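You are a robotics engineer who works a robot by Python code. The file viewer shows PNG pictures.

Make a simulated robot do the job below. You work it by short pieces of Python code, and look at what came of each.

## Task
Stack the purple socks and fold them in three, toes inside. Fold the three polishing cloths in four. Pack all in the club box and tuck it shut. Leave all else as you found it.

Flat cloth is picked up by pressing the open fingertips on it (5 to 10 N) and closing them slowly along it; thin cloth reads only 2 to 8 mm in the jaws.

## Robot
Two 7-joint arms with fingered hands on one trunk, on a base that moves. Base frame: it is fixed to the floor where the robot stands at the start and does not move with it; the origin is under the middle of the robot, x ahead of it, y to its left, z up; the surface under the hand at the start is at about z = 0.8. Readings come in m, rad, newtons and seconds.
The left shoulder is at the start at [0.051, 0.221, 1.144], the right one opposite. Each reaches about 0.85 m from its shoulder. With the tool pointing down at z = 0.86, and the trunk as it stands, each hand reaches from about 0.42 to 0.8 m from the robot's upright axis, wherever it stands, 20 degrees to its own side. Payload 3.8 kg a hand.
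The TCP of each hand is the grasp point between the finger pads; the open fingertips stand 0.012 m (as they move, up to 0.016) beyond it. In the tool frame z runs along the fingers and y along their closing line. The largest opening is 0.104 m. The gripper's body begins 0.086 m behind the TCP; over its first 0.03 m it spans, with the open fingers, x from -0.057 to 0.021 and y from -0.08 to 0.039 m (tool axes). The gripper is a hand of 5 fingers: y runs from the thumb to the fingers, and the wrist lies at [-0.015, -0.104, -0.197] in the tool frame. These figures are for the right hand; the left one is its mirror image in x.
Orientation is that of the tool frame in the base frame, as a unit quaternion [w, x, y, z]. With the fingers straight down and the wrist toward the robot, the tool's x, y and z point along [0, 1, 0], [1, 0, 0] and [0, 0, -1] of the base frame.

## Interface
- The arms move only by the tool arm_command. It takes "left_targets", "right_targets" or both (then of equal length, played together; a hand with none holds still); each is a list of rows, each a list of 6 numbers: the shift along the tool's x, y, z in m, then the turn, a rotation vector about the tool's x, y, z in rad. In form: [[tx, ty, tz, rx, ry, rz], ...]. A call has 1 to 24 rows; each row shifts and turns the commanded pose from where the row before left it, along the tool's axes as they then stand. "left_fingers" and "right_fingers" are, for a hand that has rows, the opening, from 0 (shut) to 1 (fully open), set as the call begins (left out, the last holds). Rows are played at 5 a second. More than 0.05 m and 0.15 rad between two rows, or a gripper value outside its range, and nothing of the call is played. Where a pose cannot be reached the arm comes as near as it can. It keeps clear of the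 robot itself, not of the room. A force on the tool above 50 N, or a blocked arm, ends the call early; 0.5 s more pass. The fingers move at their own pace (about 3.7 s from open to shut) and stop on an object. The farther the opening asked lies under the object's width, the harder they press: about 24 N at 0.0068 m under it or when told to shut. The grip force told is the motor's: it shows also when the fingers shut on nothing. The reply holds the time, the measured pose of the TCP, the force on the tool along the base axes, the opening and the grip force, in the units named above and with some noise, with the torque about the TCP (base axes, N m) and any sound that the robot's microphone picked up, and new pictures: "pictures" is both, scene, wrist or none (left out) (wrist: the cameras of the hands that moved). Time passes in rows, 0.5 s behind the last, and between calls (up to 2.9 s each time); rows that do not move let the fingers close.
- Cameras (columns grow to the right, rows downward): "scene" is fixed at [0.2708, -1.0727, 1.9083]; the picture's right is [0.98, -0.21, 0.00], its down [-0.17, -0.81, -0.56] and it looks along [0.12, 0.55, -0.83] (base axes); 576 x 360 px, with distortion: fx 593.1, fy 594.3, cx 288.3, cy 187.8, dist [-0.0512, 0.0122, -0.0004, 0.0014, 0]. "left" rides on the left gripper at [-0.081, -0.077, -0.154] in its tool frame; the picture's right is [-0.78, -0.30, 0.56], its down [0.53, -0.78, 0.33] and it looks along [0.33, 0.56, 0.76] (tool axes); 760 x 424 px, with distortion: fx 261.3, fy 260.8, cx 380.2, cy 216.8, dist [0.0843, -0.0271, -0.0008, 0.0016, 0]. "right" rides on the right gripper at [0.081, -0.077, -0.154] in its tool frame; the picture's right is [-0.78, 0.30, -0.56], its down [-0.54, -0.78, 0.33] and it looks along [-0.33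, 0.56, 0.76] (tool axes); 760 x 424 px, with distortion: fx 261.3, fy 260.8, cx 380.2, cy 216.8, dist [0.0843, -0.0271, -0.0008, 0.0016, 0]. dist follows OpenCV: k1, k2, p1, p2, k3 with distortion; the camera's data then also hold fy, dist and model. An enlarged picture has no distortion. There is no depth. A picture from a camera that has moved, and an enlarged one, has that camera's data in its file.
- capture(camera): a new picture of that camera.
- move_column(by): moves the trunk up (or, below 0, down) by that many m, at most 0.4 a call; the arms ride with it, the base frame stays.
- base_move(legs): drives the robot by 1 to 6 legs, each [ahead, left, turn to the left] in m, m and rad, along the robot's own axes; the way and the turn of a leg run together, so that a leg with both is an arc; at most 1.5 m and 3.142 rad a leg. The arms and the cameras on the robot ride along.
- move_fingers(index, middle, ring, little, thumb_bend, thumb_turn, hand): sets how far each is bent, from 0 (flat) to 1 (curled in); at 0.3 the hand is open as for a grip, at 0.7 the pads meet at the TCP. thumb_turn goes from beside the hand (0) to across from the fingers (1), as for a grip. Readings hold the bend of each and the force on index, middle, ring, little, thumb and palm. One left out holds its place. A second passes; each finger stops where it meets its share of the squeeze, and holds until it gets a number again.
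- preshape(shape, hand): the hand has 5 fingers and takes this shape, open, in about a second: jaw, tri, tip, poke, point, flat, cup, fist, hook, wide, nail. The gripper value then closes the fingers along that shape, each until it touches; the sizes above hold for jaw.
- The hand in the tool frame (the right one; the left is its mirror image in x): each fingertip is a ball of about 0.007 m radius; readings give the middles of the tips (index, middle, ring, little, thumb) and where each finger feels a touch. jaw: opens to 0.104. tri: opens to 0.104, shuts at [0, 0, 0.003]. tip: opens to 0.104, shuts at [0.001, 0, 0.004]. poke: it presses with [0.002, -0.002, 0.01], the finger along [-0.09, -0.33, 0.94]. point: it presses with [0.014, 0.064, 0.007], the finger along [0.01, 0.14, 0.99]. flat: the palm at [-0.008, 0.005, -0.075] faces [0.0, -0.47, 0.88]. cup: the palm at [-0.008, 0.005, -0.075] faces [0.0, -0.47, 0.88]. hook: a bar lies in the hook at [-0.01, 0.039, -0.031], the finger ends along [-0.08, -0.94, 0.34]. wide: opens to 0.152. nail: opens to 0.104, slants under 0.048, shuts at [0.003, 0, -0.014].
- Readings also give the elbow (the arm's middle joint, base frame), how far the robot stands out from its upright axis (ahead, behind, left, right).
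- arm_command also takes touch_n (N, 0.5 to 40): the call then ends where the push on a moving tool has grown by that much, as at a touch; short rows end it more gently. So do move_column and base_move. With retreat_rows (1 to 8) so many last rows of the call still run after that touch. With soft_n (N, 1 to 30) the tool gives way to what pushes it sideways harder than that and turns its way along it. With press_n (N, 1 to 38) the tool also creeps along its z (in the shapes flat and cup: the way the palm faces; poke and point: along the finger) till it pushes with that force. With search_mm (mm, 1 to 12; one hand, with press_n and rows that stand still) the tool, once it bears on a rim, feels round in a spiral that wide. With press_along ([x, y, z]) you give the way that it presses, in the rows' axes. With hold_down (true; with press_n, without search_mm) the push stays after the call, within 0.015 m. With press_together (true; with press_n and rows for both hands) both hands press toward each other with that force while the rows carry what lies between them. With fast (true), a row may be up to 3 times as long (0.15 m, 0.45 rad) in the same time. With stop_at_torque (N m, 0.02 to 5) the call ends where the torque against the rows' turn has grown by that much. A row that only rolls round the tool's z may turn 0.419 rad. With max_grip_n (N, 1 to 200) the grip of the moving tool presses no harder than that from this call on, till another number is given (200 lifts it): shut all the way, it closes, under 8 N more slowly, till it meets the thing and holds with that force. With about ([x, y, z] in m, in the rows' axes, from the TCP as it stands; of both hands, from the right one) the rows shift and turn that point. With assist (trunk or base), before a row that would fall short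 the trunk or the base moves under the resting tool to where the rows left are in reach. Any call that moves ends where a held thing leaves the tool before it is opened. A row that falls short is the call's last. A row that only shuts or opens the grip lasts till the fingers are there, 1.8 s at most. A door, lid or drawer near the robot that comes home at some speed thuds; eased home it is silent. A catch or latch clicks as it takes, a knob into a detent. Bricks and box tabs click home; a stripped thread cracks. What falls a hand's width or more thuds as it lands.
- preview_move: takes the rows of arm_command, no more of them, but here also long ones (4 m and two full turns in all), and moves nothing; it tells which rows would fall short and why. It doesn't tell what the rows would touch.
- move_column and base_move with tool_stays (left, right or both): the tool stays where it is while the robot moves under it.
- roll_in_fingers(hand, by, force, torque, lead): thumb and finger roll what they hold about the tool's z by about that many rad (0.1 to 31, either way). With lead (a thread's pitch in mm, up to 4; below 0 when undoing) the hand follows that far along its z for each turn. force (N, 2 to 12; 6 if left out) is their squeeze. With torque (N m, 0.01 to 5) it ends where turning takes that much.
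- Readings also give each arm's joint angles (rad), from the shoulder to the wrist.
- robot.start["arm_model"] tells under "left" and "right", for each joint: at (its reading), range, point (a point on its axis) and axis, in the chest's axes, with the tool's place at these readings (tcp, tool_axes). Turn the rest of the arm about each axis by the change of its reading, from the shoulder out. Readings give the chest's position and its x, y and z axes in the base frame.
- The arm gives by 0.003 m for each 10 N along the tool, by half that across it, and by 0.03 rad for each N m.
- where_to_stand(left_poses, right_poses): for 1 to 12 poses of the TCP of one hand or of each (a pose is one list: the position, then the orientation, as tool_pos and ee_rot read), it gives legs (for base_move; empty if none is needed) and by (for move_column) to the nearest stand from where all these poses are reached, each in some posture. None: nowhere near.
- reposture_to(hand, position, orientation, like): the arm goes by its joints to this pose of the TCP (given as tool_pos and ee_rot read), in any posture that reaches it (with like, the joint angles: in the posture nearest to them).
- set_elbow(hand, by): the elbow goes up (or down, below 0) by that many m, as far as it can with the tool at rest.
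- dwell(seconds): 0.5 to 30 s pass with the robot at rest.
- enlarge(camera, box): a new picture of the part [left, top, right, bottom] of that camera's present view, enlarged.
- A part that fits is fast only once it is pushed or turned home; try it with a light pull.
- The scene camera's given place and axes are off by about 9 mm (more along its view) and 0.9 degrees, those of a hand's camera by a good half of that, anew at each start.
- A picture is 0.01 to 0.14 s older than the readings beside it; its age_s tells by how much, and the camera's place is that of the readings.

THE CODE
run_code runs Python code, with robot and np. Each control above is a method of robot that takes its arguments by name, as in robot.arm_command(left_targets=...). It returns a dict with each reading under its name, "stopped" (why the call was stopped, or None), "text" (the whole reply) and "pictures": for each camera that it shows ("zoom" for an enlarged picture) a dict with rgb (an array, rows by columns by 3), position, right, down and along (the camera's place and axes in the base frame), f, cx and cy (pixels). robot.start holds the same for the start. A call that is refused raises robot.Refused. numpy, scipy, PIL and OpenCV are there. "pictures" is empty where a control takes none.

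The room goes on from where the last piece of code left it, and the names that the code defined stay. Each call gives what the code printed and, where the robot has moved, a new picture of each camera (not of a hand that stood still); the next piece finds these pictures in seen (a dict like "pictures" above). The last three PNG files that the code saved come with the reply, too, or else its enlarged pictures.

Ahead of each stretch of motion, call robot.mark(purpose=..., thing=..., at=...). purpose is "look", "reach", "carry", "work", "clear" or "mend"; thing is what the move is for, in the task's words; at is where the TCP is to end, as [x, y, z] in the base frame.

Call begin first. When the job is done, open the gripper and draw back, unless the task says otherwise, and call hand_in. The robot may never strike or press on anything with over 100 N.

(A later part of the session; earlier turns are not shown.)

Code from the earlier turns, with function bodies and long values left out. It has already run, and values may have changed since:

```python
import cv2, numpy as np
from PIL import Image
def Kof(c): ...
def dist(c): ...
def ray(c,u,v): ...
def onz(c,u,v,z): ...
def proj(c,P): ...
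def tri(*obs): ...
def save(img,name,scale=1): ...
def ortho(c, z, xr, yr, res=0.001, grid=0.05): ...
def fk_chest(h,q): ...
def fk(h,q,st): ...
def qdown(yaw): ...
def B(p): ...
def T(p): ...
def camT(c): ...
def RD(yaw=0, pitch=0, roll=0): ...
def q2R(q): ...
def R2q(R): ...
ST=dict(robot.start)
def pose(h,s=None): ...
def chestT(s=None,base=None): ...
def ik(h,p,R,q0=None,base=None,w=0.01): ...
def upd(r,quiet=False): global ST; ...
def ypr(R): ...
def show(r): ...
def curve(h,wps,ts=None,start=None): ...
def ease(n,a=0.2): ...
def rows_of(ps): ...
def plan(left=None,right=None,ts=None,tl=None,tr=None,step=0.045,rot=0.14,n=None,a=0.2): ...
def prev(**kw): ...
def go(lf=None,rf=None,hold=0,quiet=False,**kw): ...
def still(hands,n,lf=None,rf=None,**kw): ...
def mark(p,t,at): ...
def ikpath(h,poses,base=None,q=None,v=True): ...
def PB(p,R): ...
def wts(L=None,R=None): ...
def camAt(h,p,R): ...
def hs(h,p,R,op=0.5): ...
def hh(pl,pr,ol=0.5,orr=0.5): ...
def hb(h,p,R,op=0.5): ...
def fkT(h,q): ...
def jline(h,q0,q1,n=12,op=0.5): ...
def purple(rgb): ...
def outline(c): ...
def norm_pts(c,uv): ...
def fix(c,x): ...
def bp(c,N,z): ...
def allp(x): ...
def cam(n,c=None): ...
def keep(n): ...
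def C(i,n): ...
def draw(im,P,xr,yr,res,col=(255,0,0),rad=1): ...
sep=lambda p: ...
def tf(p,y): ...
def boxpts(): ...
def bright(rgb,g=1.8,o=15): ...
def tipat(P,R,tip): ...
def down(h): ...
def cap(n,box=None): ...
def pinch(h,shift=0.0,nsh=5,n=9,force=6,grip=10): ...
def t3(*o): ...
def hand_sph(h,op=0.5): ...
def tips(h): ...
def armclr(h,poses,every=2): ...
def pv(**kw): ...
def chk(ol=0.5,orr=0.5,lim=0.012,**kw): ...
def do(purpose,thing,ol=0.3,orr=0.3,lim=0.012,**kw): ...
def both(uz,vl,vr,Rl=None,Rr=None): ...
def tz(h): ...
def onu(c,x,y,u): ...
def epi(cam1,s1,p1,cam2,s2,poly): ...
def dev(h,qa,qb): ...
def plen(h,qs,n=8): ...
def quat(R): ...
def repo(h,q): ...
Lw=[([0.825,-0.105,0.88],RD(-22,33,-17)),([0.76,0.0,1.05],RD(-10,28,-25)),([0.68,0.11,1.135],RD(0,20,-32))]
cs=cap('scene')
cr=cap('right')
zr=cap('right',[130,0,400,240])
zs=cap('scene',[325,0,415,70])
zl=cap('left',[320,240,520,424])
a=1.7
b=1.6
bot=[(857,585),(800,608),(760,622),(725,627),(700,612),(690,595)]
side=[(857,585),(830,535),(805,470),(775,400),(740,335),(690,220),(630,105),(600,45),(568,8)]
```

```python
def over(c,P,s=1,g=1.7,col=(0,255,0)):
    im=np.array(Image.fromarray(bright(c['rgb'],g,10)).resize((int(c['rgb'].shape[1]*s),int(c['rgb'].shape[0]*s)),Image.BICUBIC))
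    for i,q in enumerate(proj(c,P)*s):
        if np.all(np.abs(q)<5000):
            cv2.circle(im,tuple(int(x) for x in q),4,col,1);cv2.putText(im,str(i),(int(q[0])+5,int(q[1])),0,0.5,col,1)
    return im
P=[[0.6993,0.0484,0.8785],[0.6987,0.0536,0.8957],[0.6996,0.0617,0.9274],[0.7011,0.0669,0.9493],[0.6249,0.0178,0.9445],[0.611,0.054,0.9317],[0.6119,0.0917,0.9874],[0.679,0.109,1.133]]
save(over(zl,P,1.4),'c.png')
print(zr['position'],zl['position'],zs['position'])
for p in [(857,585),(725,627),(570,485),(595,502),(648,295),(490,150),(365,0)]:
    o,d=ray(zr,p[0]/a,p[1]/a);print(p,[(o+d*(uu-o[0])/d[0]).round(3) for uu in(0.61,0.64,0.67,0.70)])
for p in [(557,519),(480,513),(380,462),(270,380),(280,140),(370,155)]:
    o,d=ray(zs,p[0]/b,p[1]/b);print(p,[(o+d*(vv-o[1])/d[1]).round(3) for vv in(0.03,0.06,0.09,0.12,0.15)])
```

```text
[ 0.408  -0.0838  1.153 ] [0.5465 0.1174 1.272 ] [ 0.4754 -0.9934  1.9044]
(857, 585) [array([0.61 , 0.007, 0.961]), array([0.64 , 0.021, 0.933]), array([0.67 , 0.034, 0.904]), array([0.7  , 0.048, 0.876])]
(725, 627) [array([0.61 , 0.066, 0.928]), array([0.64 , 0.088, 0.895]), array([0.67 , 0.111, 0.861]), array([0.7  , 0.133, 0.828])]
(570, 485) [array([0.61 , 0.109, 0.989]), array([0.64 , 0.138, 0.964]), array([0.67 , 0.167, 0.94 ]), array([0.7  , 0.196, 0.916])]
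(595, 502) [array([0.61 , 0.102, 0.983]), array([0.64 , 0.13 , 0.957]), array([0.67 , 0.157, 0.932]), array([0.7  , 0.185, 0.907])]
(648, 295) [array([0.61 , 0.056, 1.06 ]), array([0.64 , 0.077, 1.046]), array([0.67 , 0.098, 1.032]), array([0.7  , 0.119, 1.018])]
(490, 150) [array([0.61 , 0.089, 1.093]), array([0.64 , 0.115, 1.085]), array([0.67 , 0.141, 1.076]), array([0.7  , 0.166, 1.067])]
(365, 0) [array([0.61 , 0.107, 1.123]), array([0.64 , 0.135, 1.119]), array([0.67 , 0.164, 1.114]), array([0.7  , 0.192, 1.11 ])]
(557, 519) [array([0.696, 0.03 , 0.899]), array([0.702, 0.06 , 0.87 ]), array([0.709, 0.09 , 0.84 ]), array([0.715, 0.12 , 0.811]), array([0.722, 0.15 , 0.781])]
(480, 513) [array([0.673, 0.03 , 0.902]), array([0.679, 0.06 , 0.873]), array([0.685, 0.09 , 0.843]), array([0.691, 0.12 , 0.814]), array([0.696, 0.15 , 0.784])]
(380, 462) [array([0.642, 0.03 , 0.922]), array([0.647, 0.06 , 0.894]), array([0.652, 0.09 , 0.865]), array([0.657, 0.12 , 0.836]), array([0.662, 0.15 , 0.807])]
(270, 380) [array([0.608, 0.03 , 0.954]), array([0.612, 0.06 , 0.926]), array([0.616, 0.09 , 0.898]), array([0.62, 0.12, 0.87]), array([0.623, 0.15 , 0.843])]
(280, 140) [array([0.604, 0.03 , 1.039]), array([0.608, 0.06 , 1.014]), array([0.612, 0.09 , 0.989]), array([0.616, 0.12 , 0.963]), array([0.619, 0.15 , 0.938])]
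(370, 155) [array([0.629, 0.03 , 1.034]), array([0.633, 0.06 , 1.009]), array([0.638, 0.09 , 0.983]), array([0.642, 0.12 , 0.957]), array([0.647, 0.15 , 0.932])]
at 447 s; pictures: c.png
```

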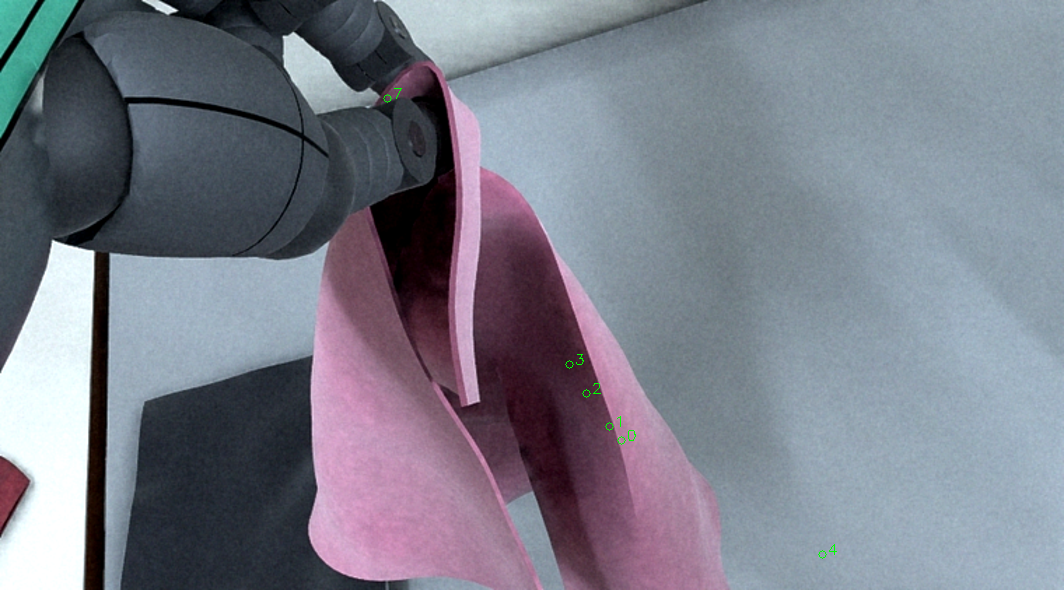

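```python
Rg=RD(-49,0,55)
Rw=[([0.55,0.025,0.995],RD(-32,3,50)),([0.590,0.074,0.997],Rg)]
ikpath('right',Rw+[([0.630,0.109,0.991],Rg)])
r=do('reach','pink polishing cloth',0.05,0.3,right=Rw,step=0.03)
zr=cap('right',[230,130,460,350]);save(bright(zr['rgb'],1.8,10),'a.png',1.7)
zs=cap('scene',[315,0,405,70]);save(bright(zs['rgb'],1.7,10),'b.png',1.6)
print(tips('right'))
```

```text
right [0.55  0.025 0.995] [-32.   3.  50.] err 0.0000 0.000 [ 0.44  0.08 -0.88  2.24 -0.3  -1.48  1.63] elb [ 0.24 -0.27  0.9 ] wr [ 0.37 -0.05  1.1 ]
right [0.59  0.074 0.997] [-49.  -0.  55.] err 0.0000 0.000 [ 0.51 -0.17 -0.98  1.91 -0.62 -1.55  1.94] elb [ 0.26 -0.2   0.91] wr [0.39 0.04 1.1 ]
right [0.63  0.109 0.991] [-49.  -0.  55.] err 0.0000 0.000 [ 0.6  -0.28 -0.95  1.67 -0.6  -1.46  1.99] elb [ 0.28 -0.17  0.93] wr [0.43 0.08 1.09]
hand-hand 0.095 | box L 0.290 R 0.086 | min z L 1.122 R 0.970 | arm {'right': (0.119, array([ 0.51, -0.17, -0.98,  1.91, -0.62, -1.55,  1.94]))}
8 rows: every row is in reach
t 449.0 stopped: None
  left [0.6791 0.1085 1.1358] [  0.   20.1 -31.9] F [ 0.6 -0.4 -0.3] w 0.0 g 15.4 ff [0.0, 0.1, 0.1, 0.0, 0.0, 0.0]
  right [0.5894 0.0747 0.9982] [-49.1   0.1  55.4] F [ 0.1  1.2 -0.4] w 0.031 g 0.0 ff [0.0, 0.0, 0.0, 0.0, 0.0, 0.1]
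  > right joints allow a turn about the tool's z of: [0.349, -6.283]
[[0.6066 0.0603 0.996 ]
 [0.5768 0.0933 0.9969]]
at 449 s; pictures: scene, right, a.png, b.png
```

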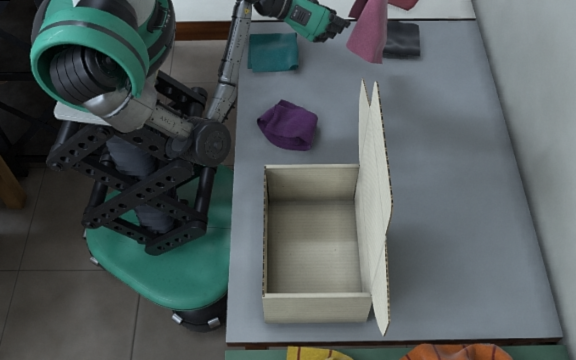

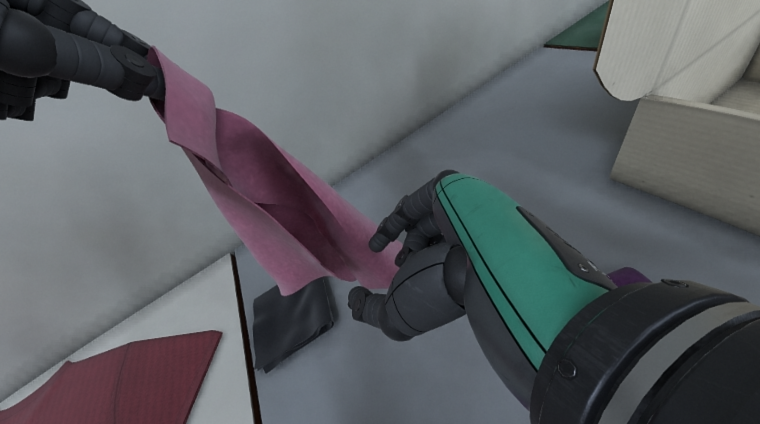

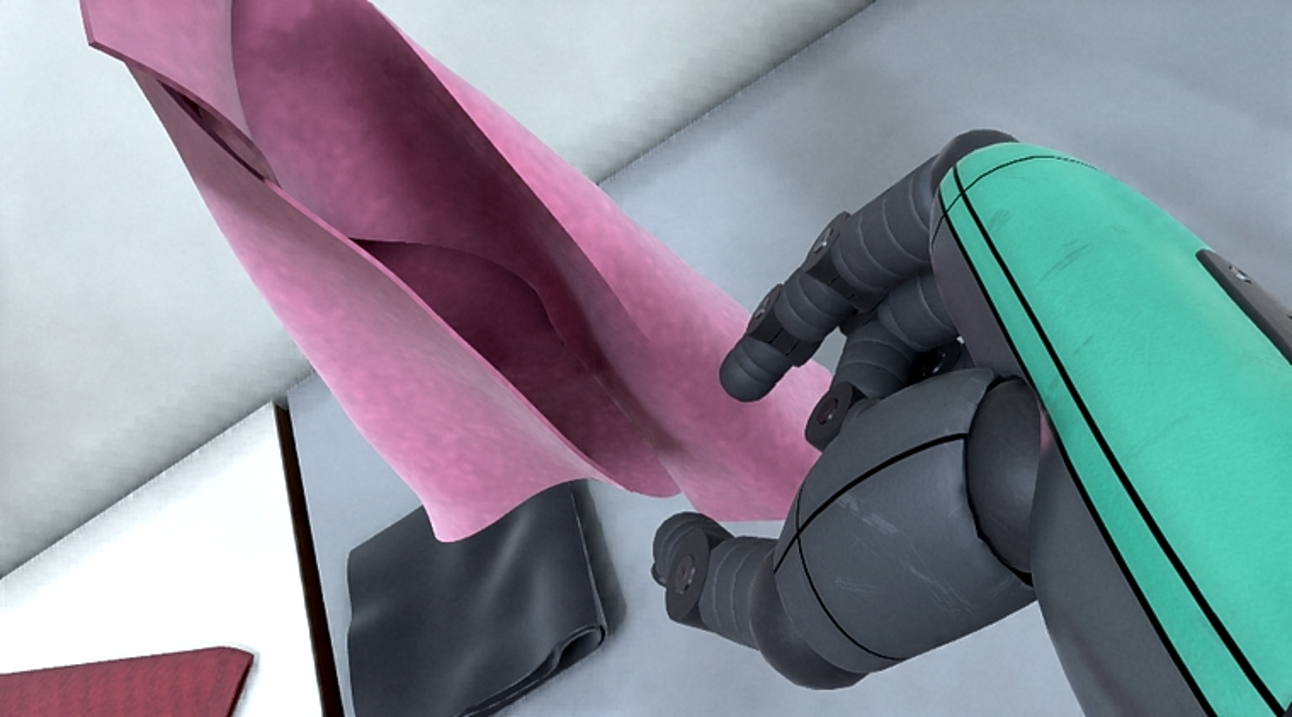

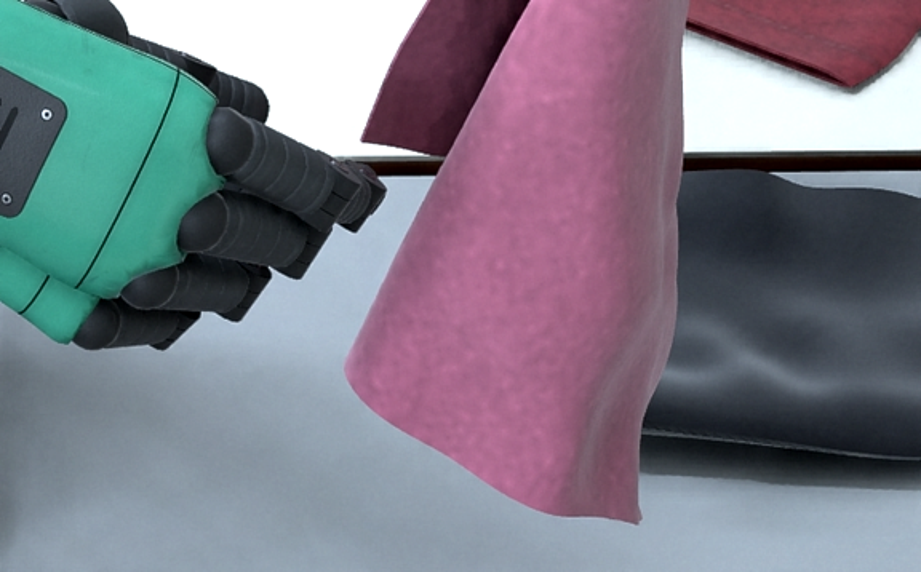

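```python
z6=cap('right',[305,250,385,305]);save(bright(z6['rgb'],1.9,15),'a.png',1.5)
for q in [(635,492),(620,485),(678,495)]: print(q,t3((zr,1.7,*q),(zs,1.6,361,141)))
be=[(635,492),(590,477),(550,487),(500,515),(455,541),(437,535)]
for p in [(400,149),(440,156)]: print(p,epi(zs,1.6,p,zr,1.7,be))
se=[(635,492),(590,460),(520,395),(440,315),(355,240),(275,185)]
for p in [(375,100),(400,45),(425,2)]: print(p,epi(zs,1.6,p,zr,1.7,se))
print(proj(zr,tips('right'))*1.7,proj(zs,tips('right'))*1.6)
```

```text
(635, 492) (array([0.614 , 0.1012, 0.9804]), [0.0016, 0.0016])
(620, 485) (array([0.6154, 0.1023, 0.9815]), [0.0037, 0.0037])
(678, 495) (array([0.61  , 0.0945, 0.9816]), [0.0032, 0.0032])
(400, 149) (array([0.6248, 0.1049, 0.9725]), [0.0001, 0.0001], array([626., 489.]))
(440, 156) (array([0.6374, 0.1104, 0.9653]), [0.0, 0.0], array([604., 482.]))
(375, 100) (array([0.6161, 0.1036, 0.9914]), [0.0, 0.0], array([610., 474.]))
(400, 45) (array([0.622 , 0.1066, 1.0081]), [0.0, 0.0], array([558., 431.]))
(425, 2) (array([0.6279, 0.1087, 1.021 ]), [0.0003, 0.0003], array([516., 391.]))
[[767.5944 383.8721]
 [708.2259 560.4468]] [[351.8764 190.7287]
 [239.5326 109.8709]]
at 449 s; pictures: a.png
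```

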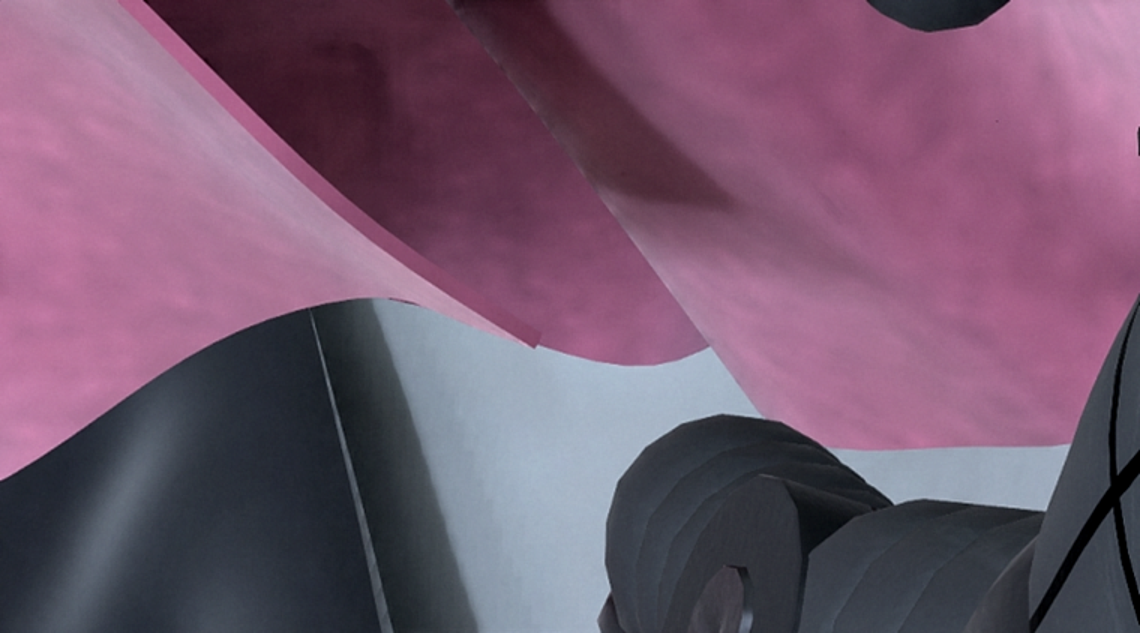

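```python
Rg=RD(-56,0,55)
r=do('reach','pink polishing cloth',0.05,0.3,right=[([0.607,0.096,0.992],RD(-53,0,55)),([0.628,0.106,0.990],Rg)],n=5)
if r and not r['stopped']: r=still(['right'],2,rf=0,max_grip_n=16)
zr=cap('right',[260,170,460,340]);save(bright(zr['rgb'],1.8,10),'a.png',1.5)
zs=cap('scene',[315,0,405,70]);save(bright(zs['rgb'],1.7,10),'b.png',1.6)
print(tips('right'))
```

```text
hand-hand 0.059 | box L 0.290 R 0.174 | min z L 1.122 R 0.963 | arm {'right': (0.104, array([ 0.74, -0.25, -1.06,  1.61, -0.56, -1.62,  2.19]))}
5 rows: every row is in reach
t 450.4 stopped: None
  left [0.679  0.1086 1.1361] [  0.   20.1 -31.9] F [ 0.4 -0.7 -0.8] w 0.0 g 15.6 ff [0.0, 0.0, 0.0, 0.0, 0.0, 0.0]
  right [0.6281 0.1055 0.9893] [-55.7   0.1  55.1] F [ 0.2  0.7 -0.6] w 0.031 g 0.0 ff [0.0, 0.1, 0.0, 0.0, 0.0, 0.0]
  > right joints allow a turn about the tool's z of: [0.349, -6.283]
t 453.1 stopped: None
  left [0.6791 0.1086 1.1358] [  0.   20.1 -31.9] F [ 0.3 -0.5 -0.4] w 0.0 g 16.1 ff [0.0, 0.1, 0.0, 0.0, 0.0, 0.0]
  right [0.6284 0.1058 0.9893] [-55.7   0.1  55.1] F [-0.1  0.7 -0.3] w 0.0 g 15.8 ff [0.0, 0.1, 0.0, 0.0, 0.0, 0.0]
  > right joints allow a turn about the tool's z of: [0.349, -6.283]
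[[0.6351 0.1042 0.9883]
 [0.6254 0.116  0.987 ]]
at 454 s; pictures: scene, right, a.png, b.png
```

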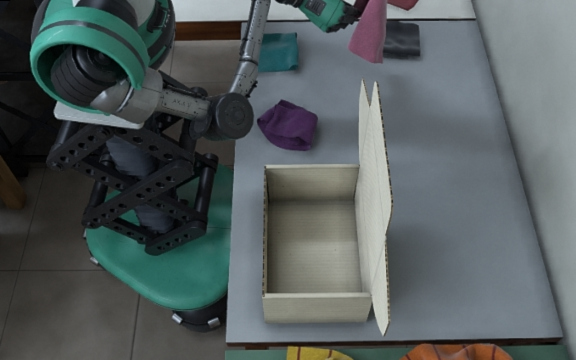

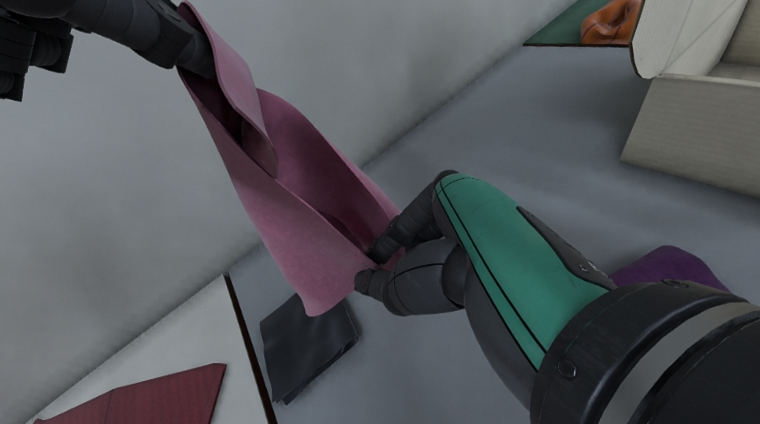

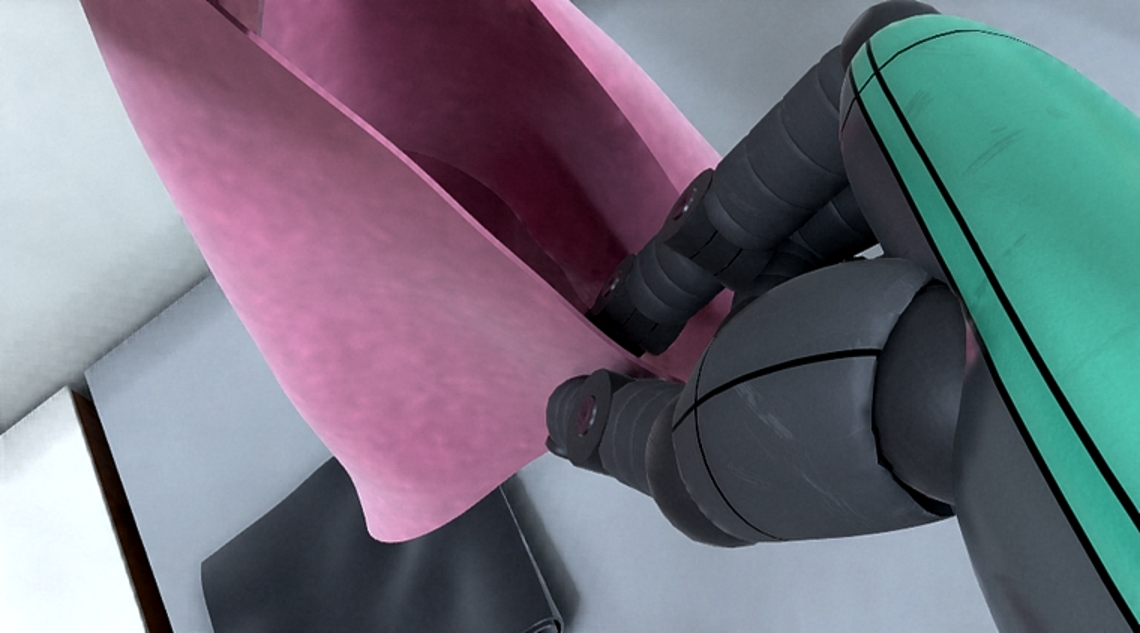

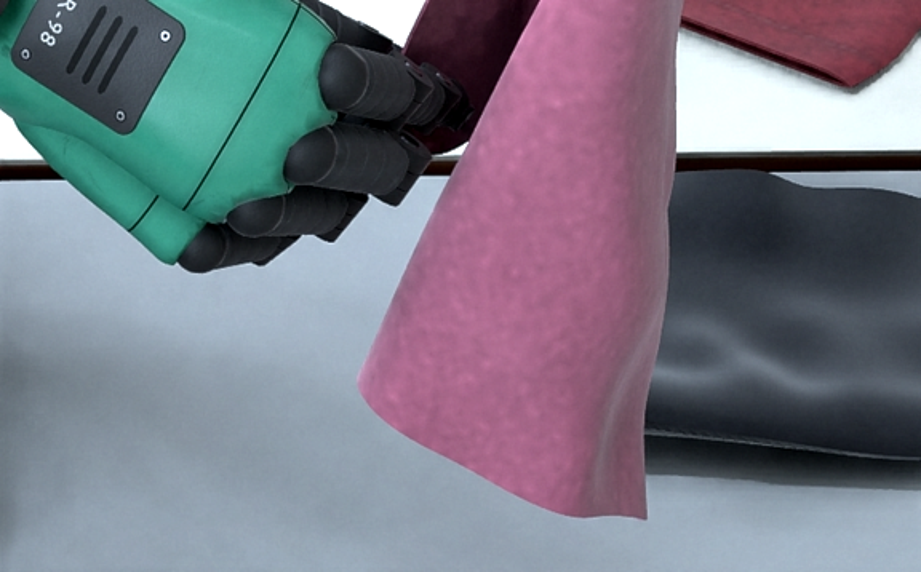

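```python
Rw=[([0.612,0.045,1.06],RD(-35,4,53)),([0.622,0.04,1.16],RD(-5,8,50))]
Lw=[([0.675,0.15,1.125],RD(28,8,-33)),([0.665,0.165,1.105],RD(55,-8,-35))]
ikpath('right',Rw);ikpath('left',Lw+[([0.62,0.24,1.08],RD(52,-5,-45)),([0.58,0.24,1.0],RD(45,0,-55))])
kw=dict(left=Lw,right=Rw,ts=[0.5,1],step=0.025,rot=0.11)
print(chk(0.05,0.05,0.012,**kw),pv(**kw))
RW,PS=plan(**kw);print([round(float(np.linalg.norm(a[0]-b[0])),3) for a,b in zip(PS['left'],PS['right'])])
```

```text
right [0.612 0.045 1.06 ] [-35.   4.  53.] err 0.0000 0.000 [ 0.95  0.15 -1.01  2.03 -0.02 -1.56  1.96] elb [ 0.35 -0.3   0.98] wr [ 0.42 -0.03  1.16]
right [0.622 0.04  1.16 ] [-5.  8. 50.] err 0.0000 0.000 [ 1.13  0.22 -0.71  1.93  0.64 -1.33  1.38] elb [ 0.38 -0.32  1.03] wr [ 0.49 -0.11  1.26]
left [0.675 0.15  1.125] [ 28.   8. -33.] err 0.0000 0.000 [ 0.87  0.77 -0.26  2.11  0.65 -1.63  1.27] elb [0.35 0.37 1.03] wr [0.51 0.2  1.27]
left [0.665 0.165 1.105] [ 55.  -8. -35.] err 0.0000 0.000 [ 0.93  0.65 -0.3   2.08  0.48 -1.98  1.7 ] elb [0.37 0.33 1.03] wr [0.52 0.17 1.27]
left [0.62 0.24 1.08] [ 52.  -5. -45.] err 0.0000 0.000 [ 0.4   0.63  0.22  2.35  0.5  -1.75  1.49] elb [0.27 0.35 0.95] wr [0.44 0.26 1.22]
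left [0.58 0.24 1.  ] [ 45.   0. -55.] err 0.0005 0.002 [-0.15  0.33  0.47  2.49  0.52 -1.21  1.21] elb [0.13 0.29 0.9 ] wr [0.39 0.29 1.1 ]
hand-hand 0.060 | box L 0.290 R 0.122 | min z L 1.092 R 0.962 | arm {'left': (0.379, array([ 0.93,  0.65, -0.31,  2.08,  0.49, -1.98,  1.71])), 'right': (0.056, array([ 1.14,  0.23, -0.73,  1.93,  0.65, -1.32,  1.4 ]))}
13 rows: every row is in reach
True True
[0.155, 0.153, 0.149, 0.145, 0.143, 0.142, 0.141, 0.136, 0.133, 0.132, 0.133, 0.138, 0.142, 0.143]
at 455 s; pictures: scene
```

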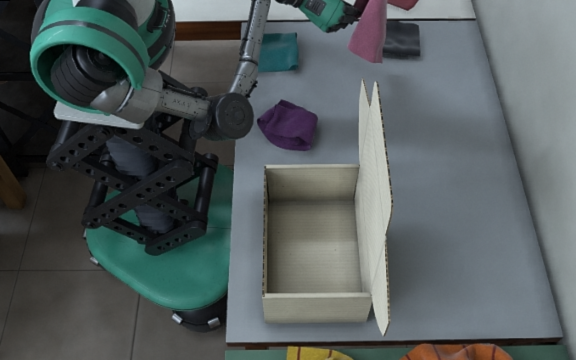

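```python
Rw=[([0.625,0.045,1.06],RD(-35,4,53)),([0.665,0.045,1.16],RD(-5,8,50))]
Lw=[([0.685,0.155,1.125],RD(26,10,-34)),([0.70,0.175,1.105],RD(50,-2,-38))]
kw=dict(left=Lw,right=Rw,ts=[0.5,1],step=0.025,rot=0.11)
RW,PS=plan(**kw);dd=[round(float(np.linalg.norm(a[0]-b[0])),3) for a,b in zip(PS['left'],PS['right'])];print(dd)
if max(dd)<0.157: r=do('work','pink polishing cloth',0.05,0.05,**kw)
print(ST['left_joint angles'],ST['right_joint angles'])
```

```text
[0.155, 0.153, 0.149, 0.144, 0.143, 0.143, 0.142, 0.139, 0.136, 0.134, 0.135, 0.139, 0.144, 0.145]
hand-hand 0.060 | box L 0.290 R 0.120 | min z L 1.094 R 0.962 | arm {'left': (0.38, array([ 0.9 ,  0.68, -0.3 ,  2.02,  0.45, -1.77,  1.59])), 'right': (0.056, array([ 1.2 ,  0.19, -0.74,  1.75,  0.68, -1.23,  1.32]))}
13 rows: every row is in reach
t 458.0 stopped: None
  left [0.6997 0.1746 1.1052] [ 50.3  -2.1 -38.1] F [-0.  -1.4  0.3] w 0.0 g 15.8 ff [0.0, 0.0, 0.0, 0.0, 0.0, 0.1]
  right [0.6651 0.0445 1.1598] [-5.1  7.9 50. ] F [ 0.4  2.  -1.7] w 0.0 g 16.0 ff [0.0, 0.0, 0.0, 0.0, 0.0, 0.0]
  > left joints allow a turn about the tool's z of: [4.363, -1.396]
  > right joints allow a turn about the tool's z of: [2.094, -2.443]
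[0.902, 0.684, -0.304, 2.023, 0.454, -1.777, 1.597] [1.265, 0.257, -0.822, 1.752, 0.737, -1.176, 1.395]
at 458 s; pictures: scene, right, left
```

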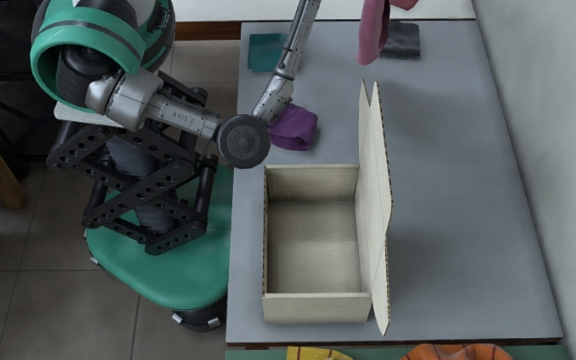

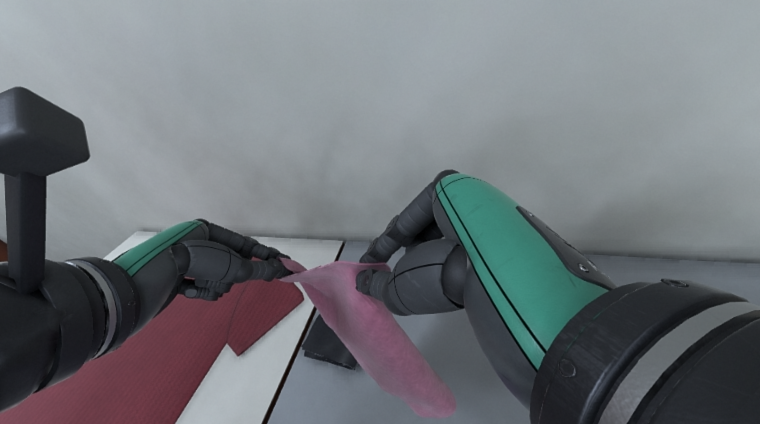

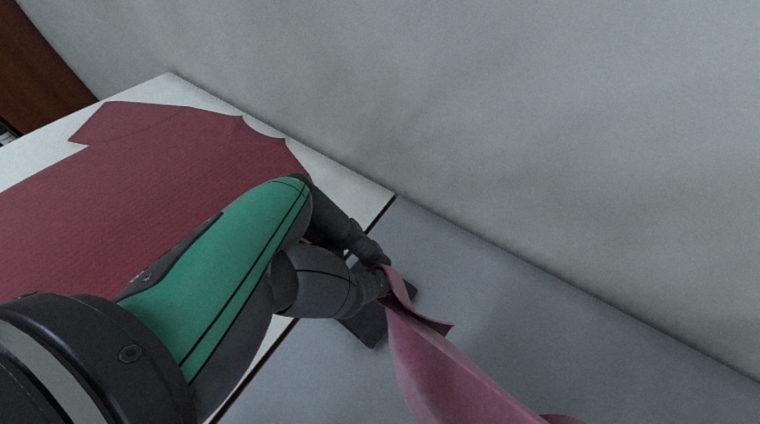

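```python
Lw=[([0.692,0.18,1.115],RD(49,-2,-39)),([0.665,0.24,1.12],RD(42,0,-46))]
r=do('clear','pink polishing cloth',0.3,0.05,left=Lw,ts=[0.5,1],n=7,lf=0.32)
print(ST['left_joint angles'])
zr=cap('right',[230,230,530,424]);save(bright(zr['rgb'],1.8,10),'a.png',1.5)
zs=cap('scene',[325,0,415,80]);save(bright(zs['rgb'],1.7,10),'b.png',1.6)
zl=cap('left',[400,200,760,424]);save(bright(zl['rgb'],1.7,10),'c.png',1.4)
```

```text
hand-hand 0.097 | box L 0.335 R 0.157 | min z L 1.093 R 1.139 | arm {'left': (0.379, array([ 0.57,  0.74,  0.15,  2.16,  0.67, -1.59,  1.36]))}
7 rows: every row is in reach
t 462.4 stopped: None
  left [0.6657 0.2406 1.1197] [ 41.7   0.2 -45.9] F [-0.3 -0.8 -0.5] w 0.035 g 0.0 ff [0.0, 0.0, 0.0, 0.0, 0.1, 0.0]
  right [0.6656 0.0444 1.1601] [-5.2  8.  50.1] F [ 0.1  1.1 -1.1] w 0.0 g 16.5 ff [0.0, 0.0, 0.1, 0.0, 0.0, 0.0]
  > left joints allow a turn about the tool's z of: [4.014, -1.745]
[0.543, 0.831, 0.134, 2.155, 0.723, -1.534, 1.41]
at 463 s; pictures: scene, left, a.png, b.png, c.png
```

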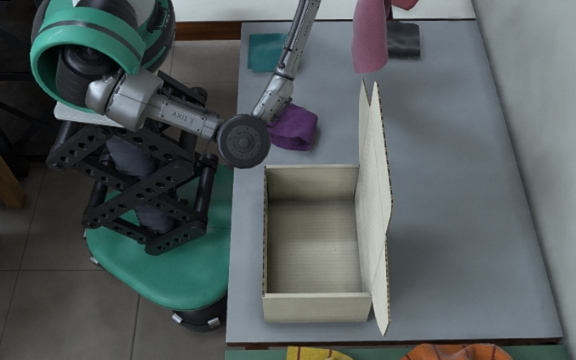

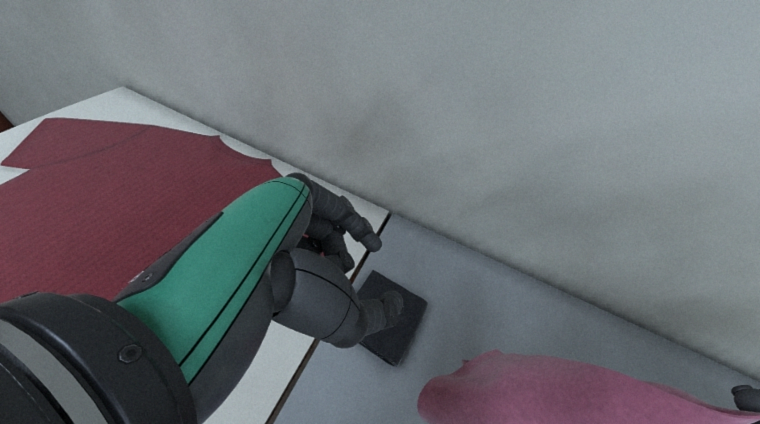

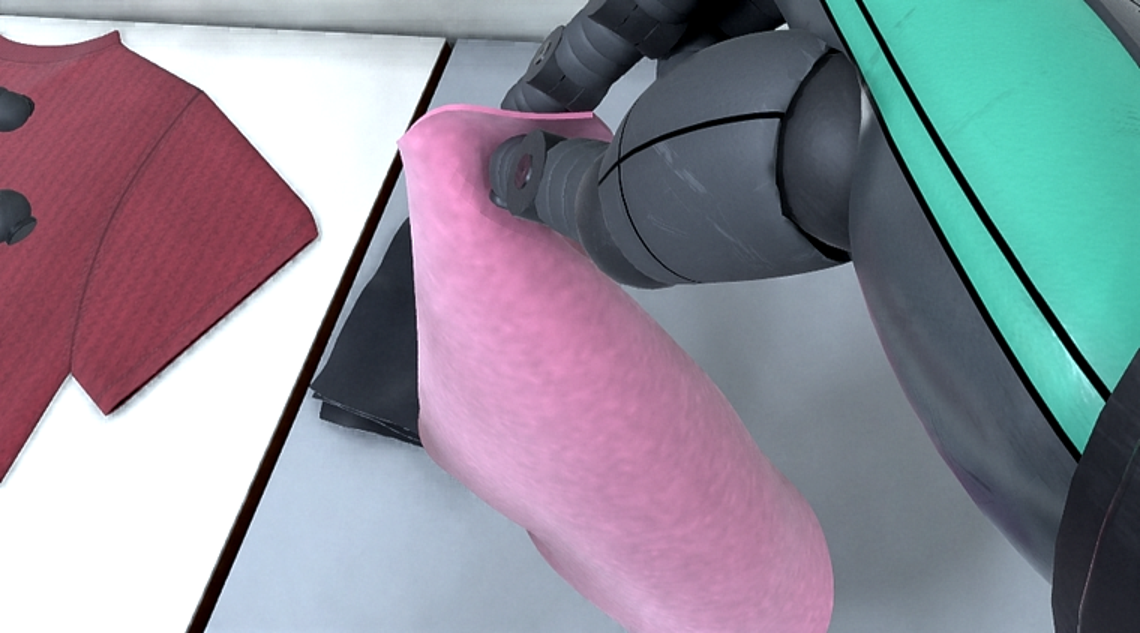

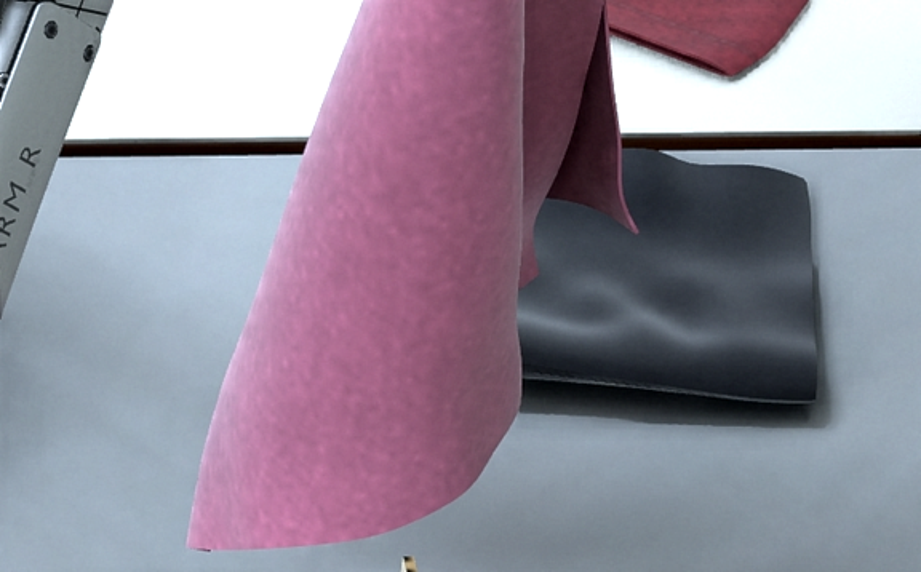

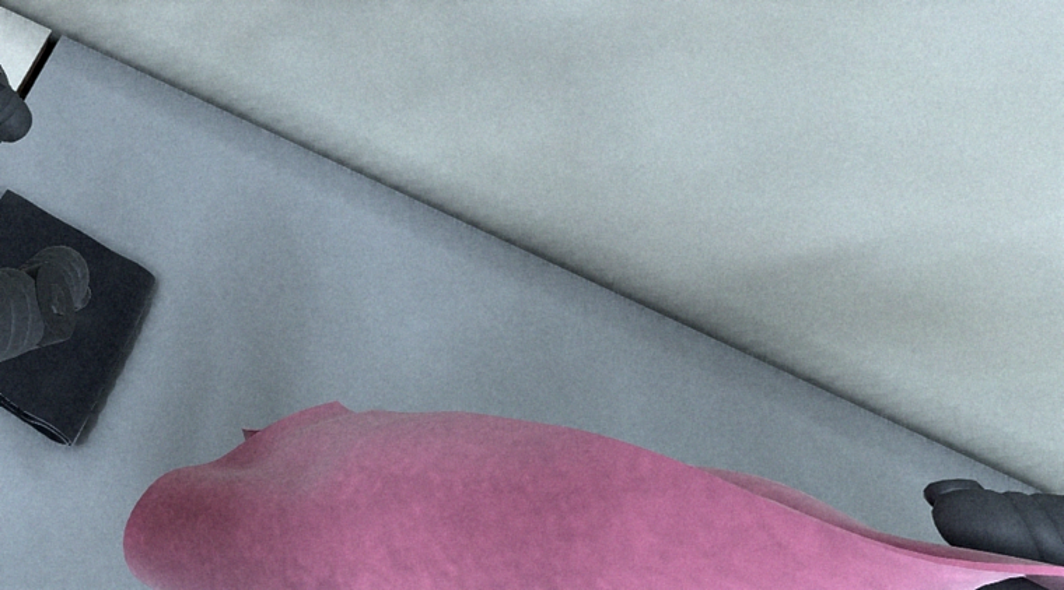

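```python
print('NL',t3((zs,1.6,637,233),(zl,1.4,335,402)),t3((zs,1.6,637,233),(zl,1.4,243,430)))
print('other',t3((zs,1.6,535,283),(zl,1.4,243,430)))
Rw=[([0.63,0.06,1.16],RD(35,0,30)),([0.60,0.07,1.16],RD(70,-5,12))]
Lw=[([0.655,0.27,1.07],RD(12,0,-48)),([0.635,0.26,1.00],RD(-18,0,-52))]
ikpath('right',Rw);ikpath('left',Lw+[([0.61,0.14,0.945],RD(-35,0,-55))])
kw=dict(left=Lw,right=Rw,ts=[0.5,1],step=0.025,rot=0.11)
print(chk(0.32,0.05,0.012,**kw),pv(**kw))
```

```text
NL (array([0.7251, 0.0744, 0.9561]), [0.0021, 0.0021]) (array([0.719 , 0.1016, 0.9264]), [0.0114, 0.0114])
other (array([0.7036, 0.0983, 0.9151]), [0.007, 0.007])
right [0.63 0.06 1.16] [35. -0. 30.] err 0.0000 0.000 [ 1.47  0.04 -0.72  1.28  1.25 -1.48  0.5 ] elb [ 0.42 -0.27  1.13] wr [ 0.61 -0.09  1.32]
right [0.6  0.07 1.16] [70. -5. 12.] err 0.0000 0.000 [ 1.66 -0.15 -0.77  0.96  1.38 -1.7  -0.18] elb [ 0.42 -0.22  1.18] wr [ 0.62 -0.03  1.36]
left [0.655 0.27  1.07 ] [ 12.  -0. -48.] err 0.0000 0.000 [ 0.44  0.7   0.39  1.86  1.2  -1.47  0.65] elb [0.27 0.37 0.97] wr [0.52 0.4  1.19]
left [0.635 0.26  1.   ] [-18.  -0. -52.] err 0.0000 0.000 [ 0.57  0.63  0.32  1.45  1.48 -1.69  0.08] elb [0.3  0.35 0.97] wr [0.59 0.45 1.11]
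left [0.61  0.14  0.945] [-35.  -0. -55.] err 0.0000 0.000 [ 0.55  0.45  0.13  1.47  1.49 -1.71 -0.03] elb [0.31 0.3  0.95] wr [0.62 0.34 1.05]
hand-hand 0.164 | box L 0.397 R 0.148 | min z L 0.976 R 1.140 | arm {'left': (0.475, array([ 0.55,  0.68,  0.28,  1.45,  1.54, -1.64,  0.08])), 'right': (0.099, array([ 1.68, -0.12, -0.83,  0.96,  1.44, -1.67, -0.17]))}
18 rows: every row is in reach
True True
at 466 s; pictures: scene
```

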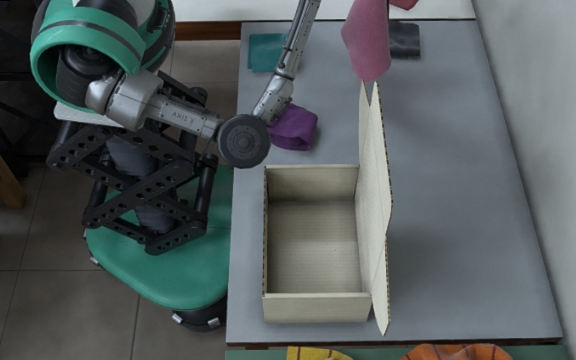

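```python
zr=cap('right',[230,230,530,424]);save(bright(zr['rgb'],1.8,10),'a.png',1.5)
zs=cap('scene',[315,0,425,90]);save(bright(zs['rgb'],1.7,10),'b.png',1.6)
zl=cap('left',[400,200,760,424]);save(bright(zl['rgb'],1.7,10),'c.png',1.4)
```

```text
at 470 s; pictures: a.png, b.png, c.png
```

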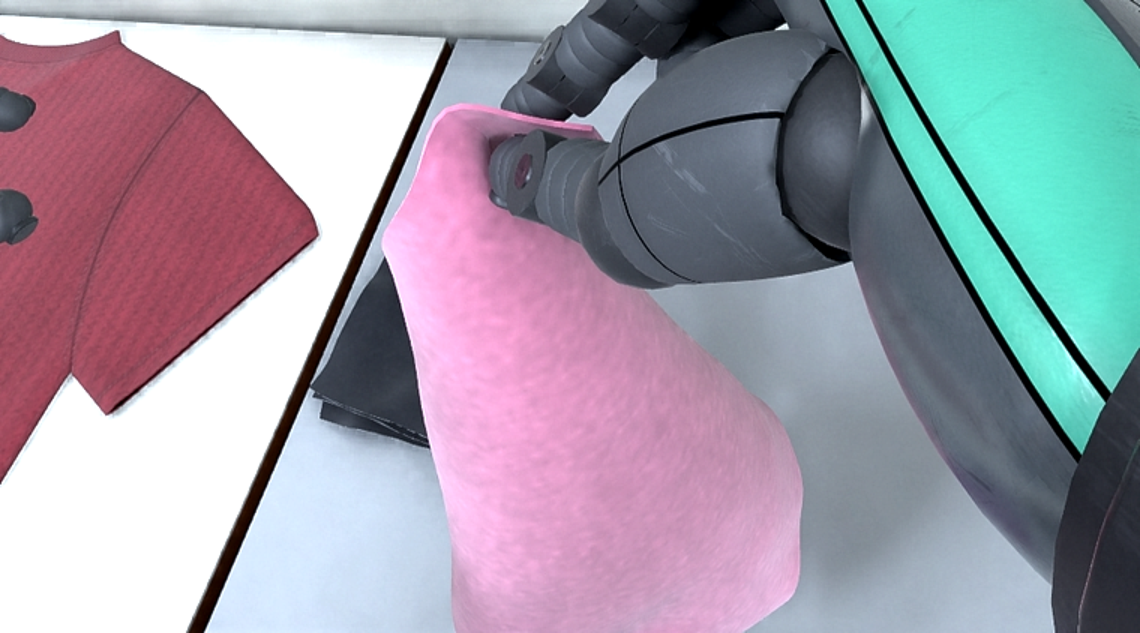

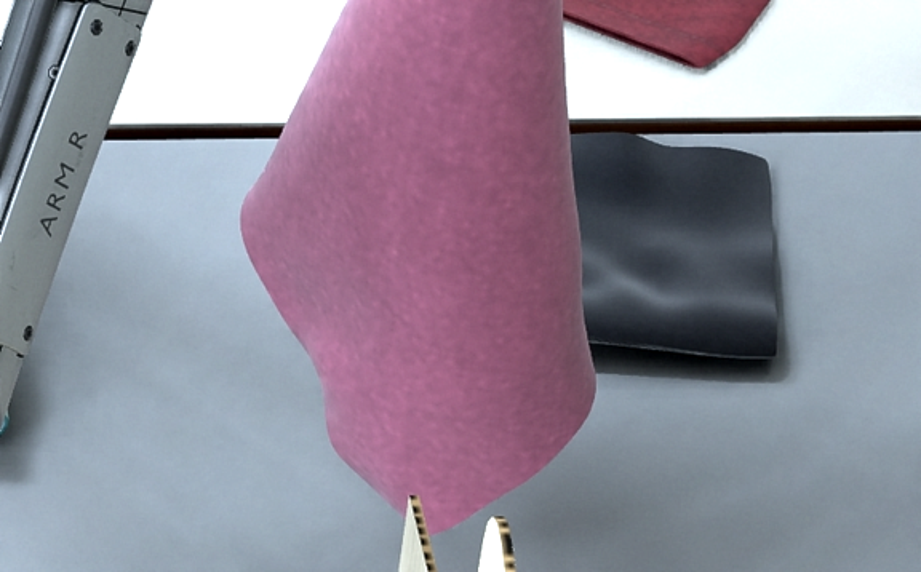

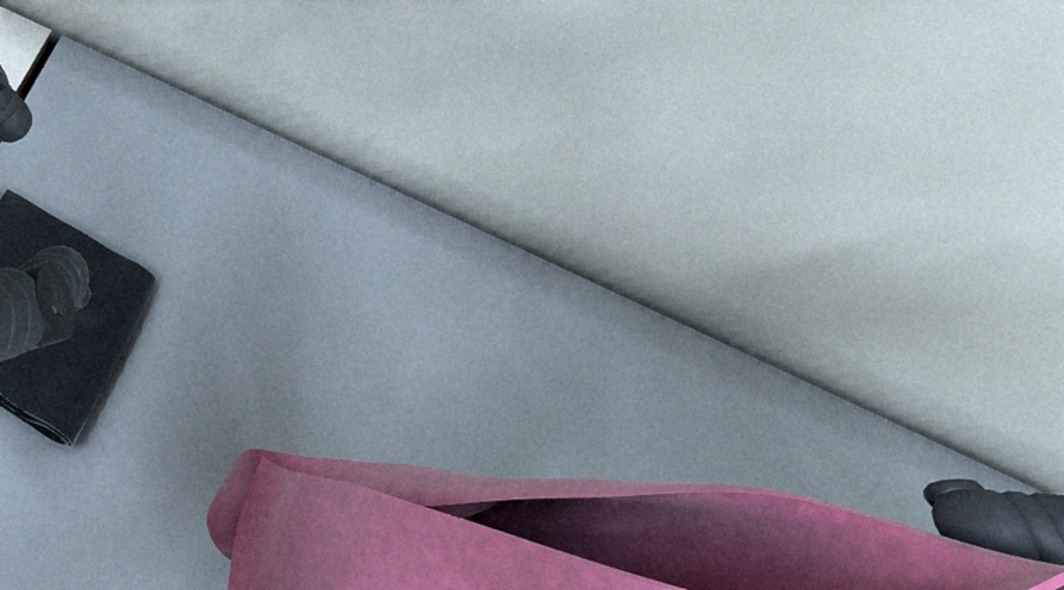

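```python
pr_,_=pose('right')
for q in [(260,462),(400,497),(550,548),(690,590),(232,585),(250,452),(208,520)]:
    o,d=ray(zl,q[0]/1.4,q[1]/1.4)
    print(q,[((o+d*(zz-o[2])/d[2]).round(3),round(float(np.linalg.norm(o+d*(zz-o[2])/d[2]-pr_)),3)) for zz in(0.92,0.95,0.98,1.02)])
o,d=ray(zr,385/1.5,243/1.5);print([(o+d*(zz-o[2])/d[2]).round(3) for zz in(0.92,0.95,0.98,1.02)])
z7=cap('left',[440,340,560,424]);save(bright(z7['rgb'],1.9,15),'a.png',1.4)
```

```text
(260, 462) [(array([0.699, 0.089, 0.92 ]), 0.247), (array([0.689, 0.1  , 0.95 ]), 0.219), (array([0.679, 0.111, 0.98 ]), 0.193), (array([0.665, 0.126, 1.02 ]), 0.162)]
(400, 497) [(array([0.716, 0.021, 0.92 ]), 0.246), (array([0.704, 0.038, 0.95 ]), 0.214), (array([0.692, 0.055, 0.98 ]), 0.182), (array([0.677, 0.077, 1.02 ]), 0.144)]
(550, 548) [(array([ 0.728, -0.052,  0.92 ]), 0.266), (array([ 0.715, -0.029,  0.95 ]), 0.228), (array([ 0.702, -0.006,  0.98 ]), 0.191), (array([0.685, 0.024, 1.02 ]), 0.143)]
(690, 590) [(array([ 0.741, -0.119,  0.92 ]), 0.3), (array([ 0.727, -0.091,  0.95 ]), 0.257), (array([ 0.713, -0.062,  0.98 ]), 0.215), (array([ 0.695, -0.025,  1.02 ]), 0.159)]
(232, 585) [(array([0.647, 0.091, 0.92 ]), 0.245), (array([0.641, 0.102, 0.95 ]), 0.219), (array([0.635, 0.113, 0.98 ]), 0.195), (array([0.627, 0.127, 1.02 ]), 0.167)]
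(250, 452) [(array([0.701, 0.094, 0.92 ]), 0.248), (array([0.691, 0.105, 0.95 ]), 0.22), (array([0.68 , 0.116, 0.98 ]), 0.194), (array([0.666, 0.13 , 1.02 ]), 0.164)]
(208, 520) [(array([0.665, 0.107, 0.92 ]), 0.248), (array([0.658, 0.116, 0.95 ]), 0.222), (array([0.65 , 0.126, 0.98 ]), 0.198), (array([0.64 , 0.139, 1.02 ]), 0.171)]
[array([0.754, 0.219, 0.92 ]), array([0.739, 0.201, 0.95 ]), array([0.725, 0.183, 0.98 ]), array([0.705, 0.159, 1.02 ])]
at 470 s; pictures: a.png
```

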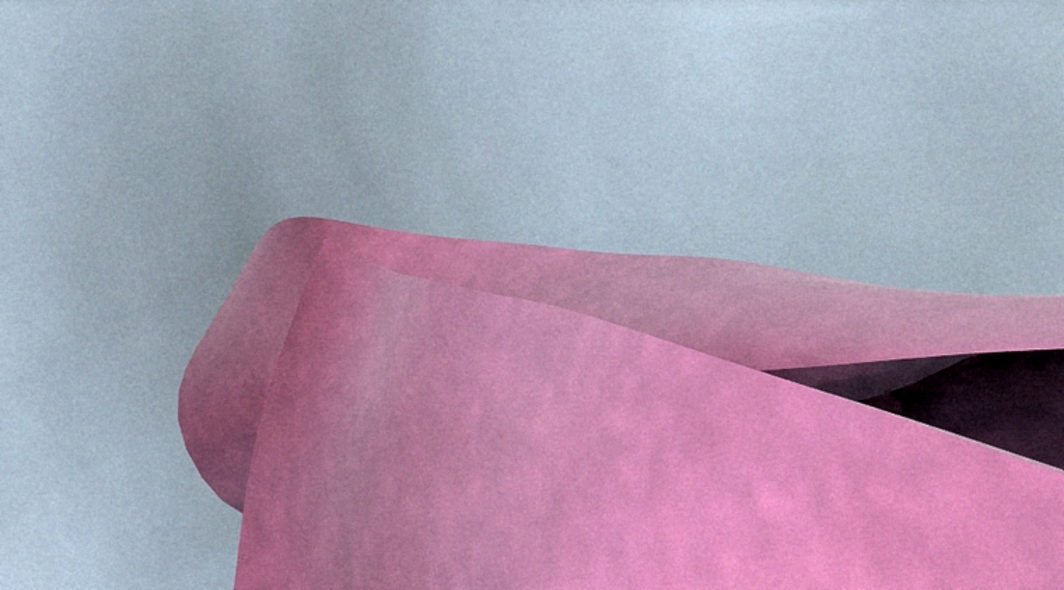

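```python
Rw=[([0.63,0.06,1.16],RD(32,-2,26)),([0.60,0.07,1.16],RD(65,-8,2))]
Lw=[([0.655,0.28,1.07],RD(14,0,-48)),([0.64,0.27,1.01],RD(-12,0,-52))]
r=do('reach','pink polishing cloth',0.32,0.05,left=Lw,right=Rw,ts=[0.5,1],step=0.025,rot=0.11)
print(ST['left_joint angles'],ST['right_joint angles'])
```

```text
hand-hand 0.164 | box L 0.397 R 0.153 | min z L 0.986 R 1.140 | arm {'left': (0.475, array([ 0.51,  0.69,  0.32,  1.51,  1.51, -1.59,  0.16])), 'right': (0.103, array([ 1.71, -0.1 , -0.91,  1.09,  1.34, -1.66, -0.08]))}
18 rows: every row is in reach
t 473.5 stopped: None
  left [0.6394 0.2697 1.0102] [-12.    0.  -51.8] F [ 0.5 -0.7 -0.3] w 0.035 g 0.0 ff [0.0, 0.1, 0.0, 0.0, 0.0, 0.0]
  right [0.5989 0.0707 1.1602] [65.1 -8.1  1.9] F [ 0.3  0.8 -0.4] w 0.0 g 15.7 ff [0.0, 0.1, 0.0, 0.0, 0.0, 0.0]
  > left joints allow a turn about the tool's z of: [1.222, -2.269]
  > right joints allow a turn about the tool's z of: [1.745, -0.698]
[0.485, 0.731, 0.293, 1.518, 1.555, -1.55, 0.168] [1.831, -0.031, -1.11, 1.084, 1.557, -1.539, -0.061]
at 474 s; pictures: scene, right, left
```

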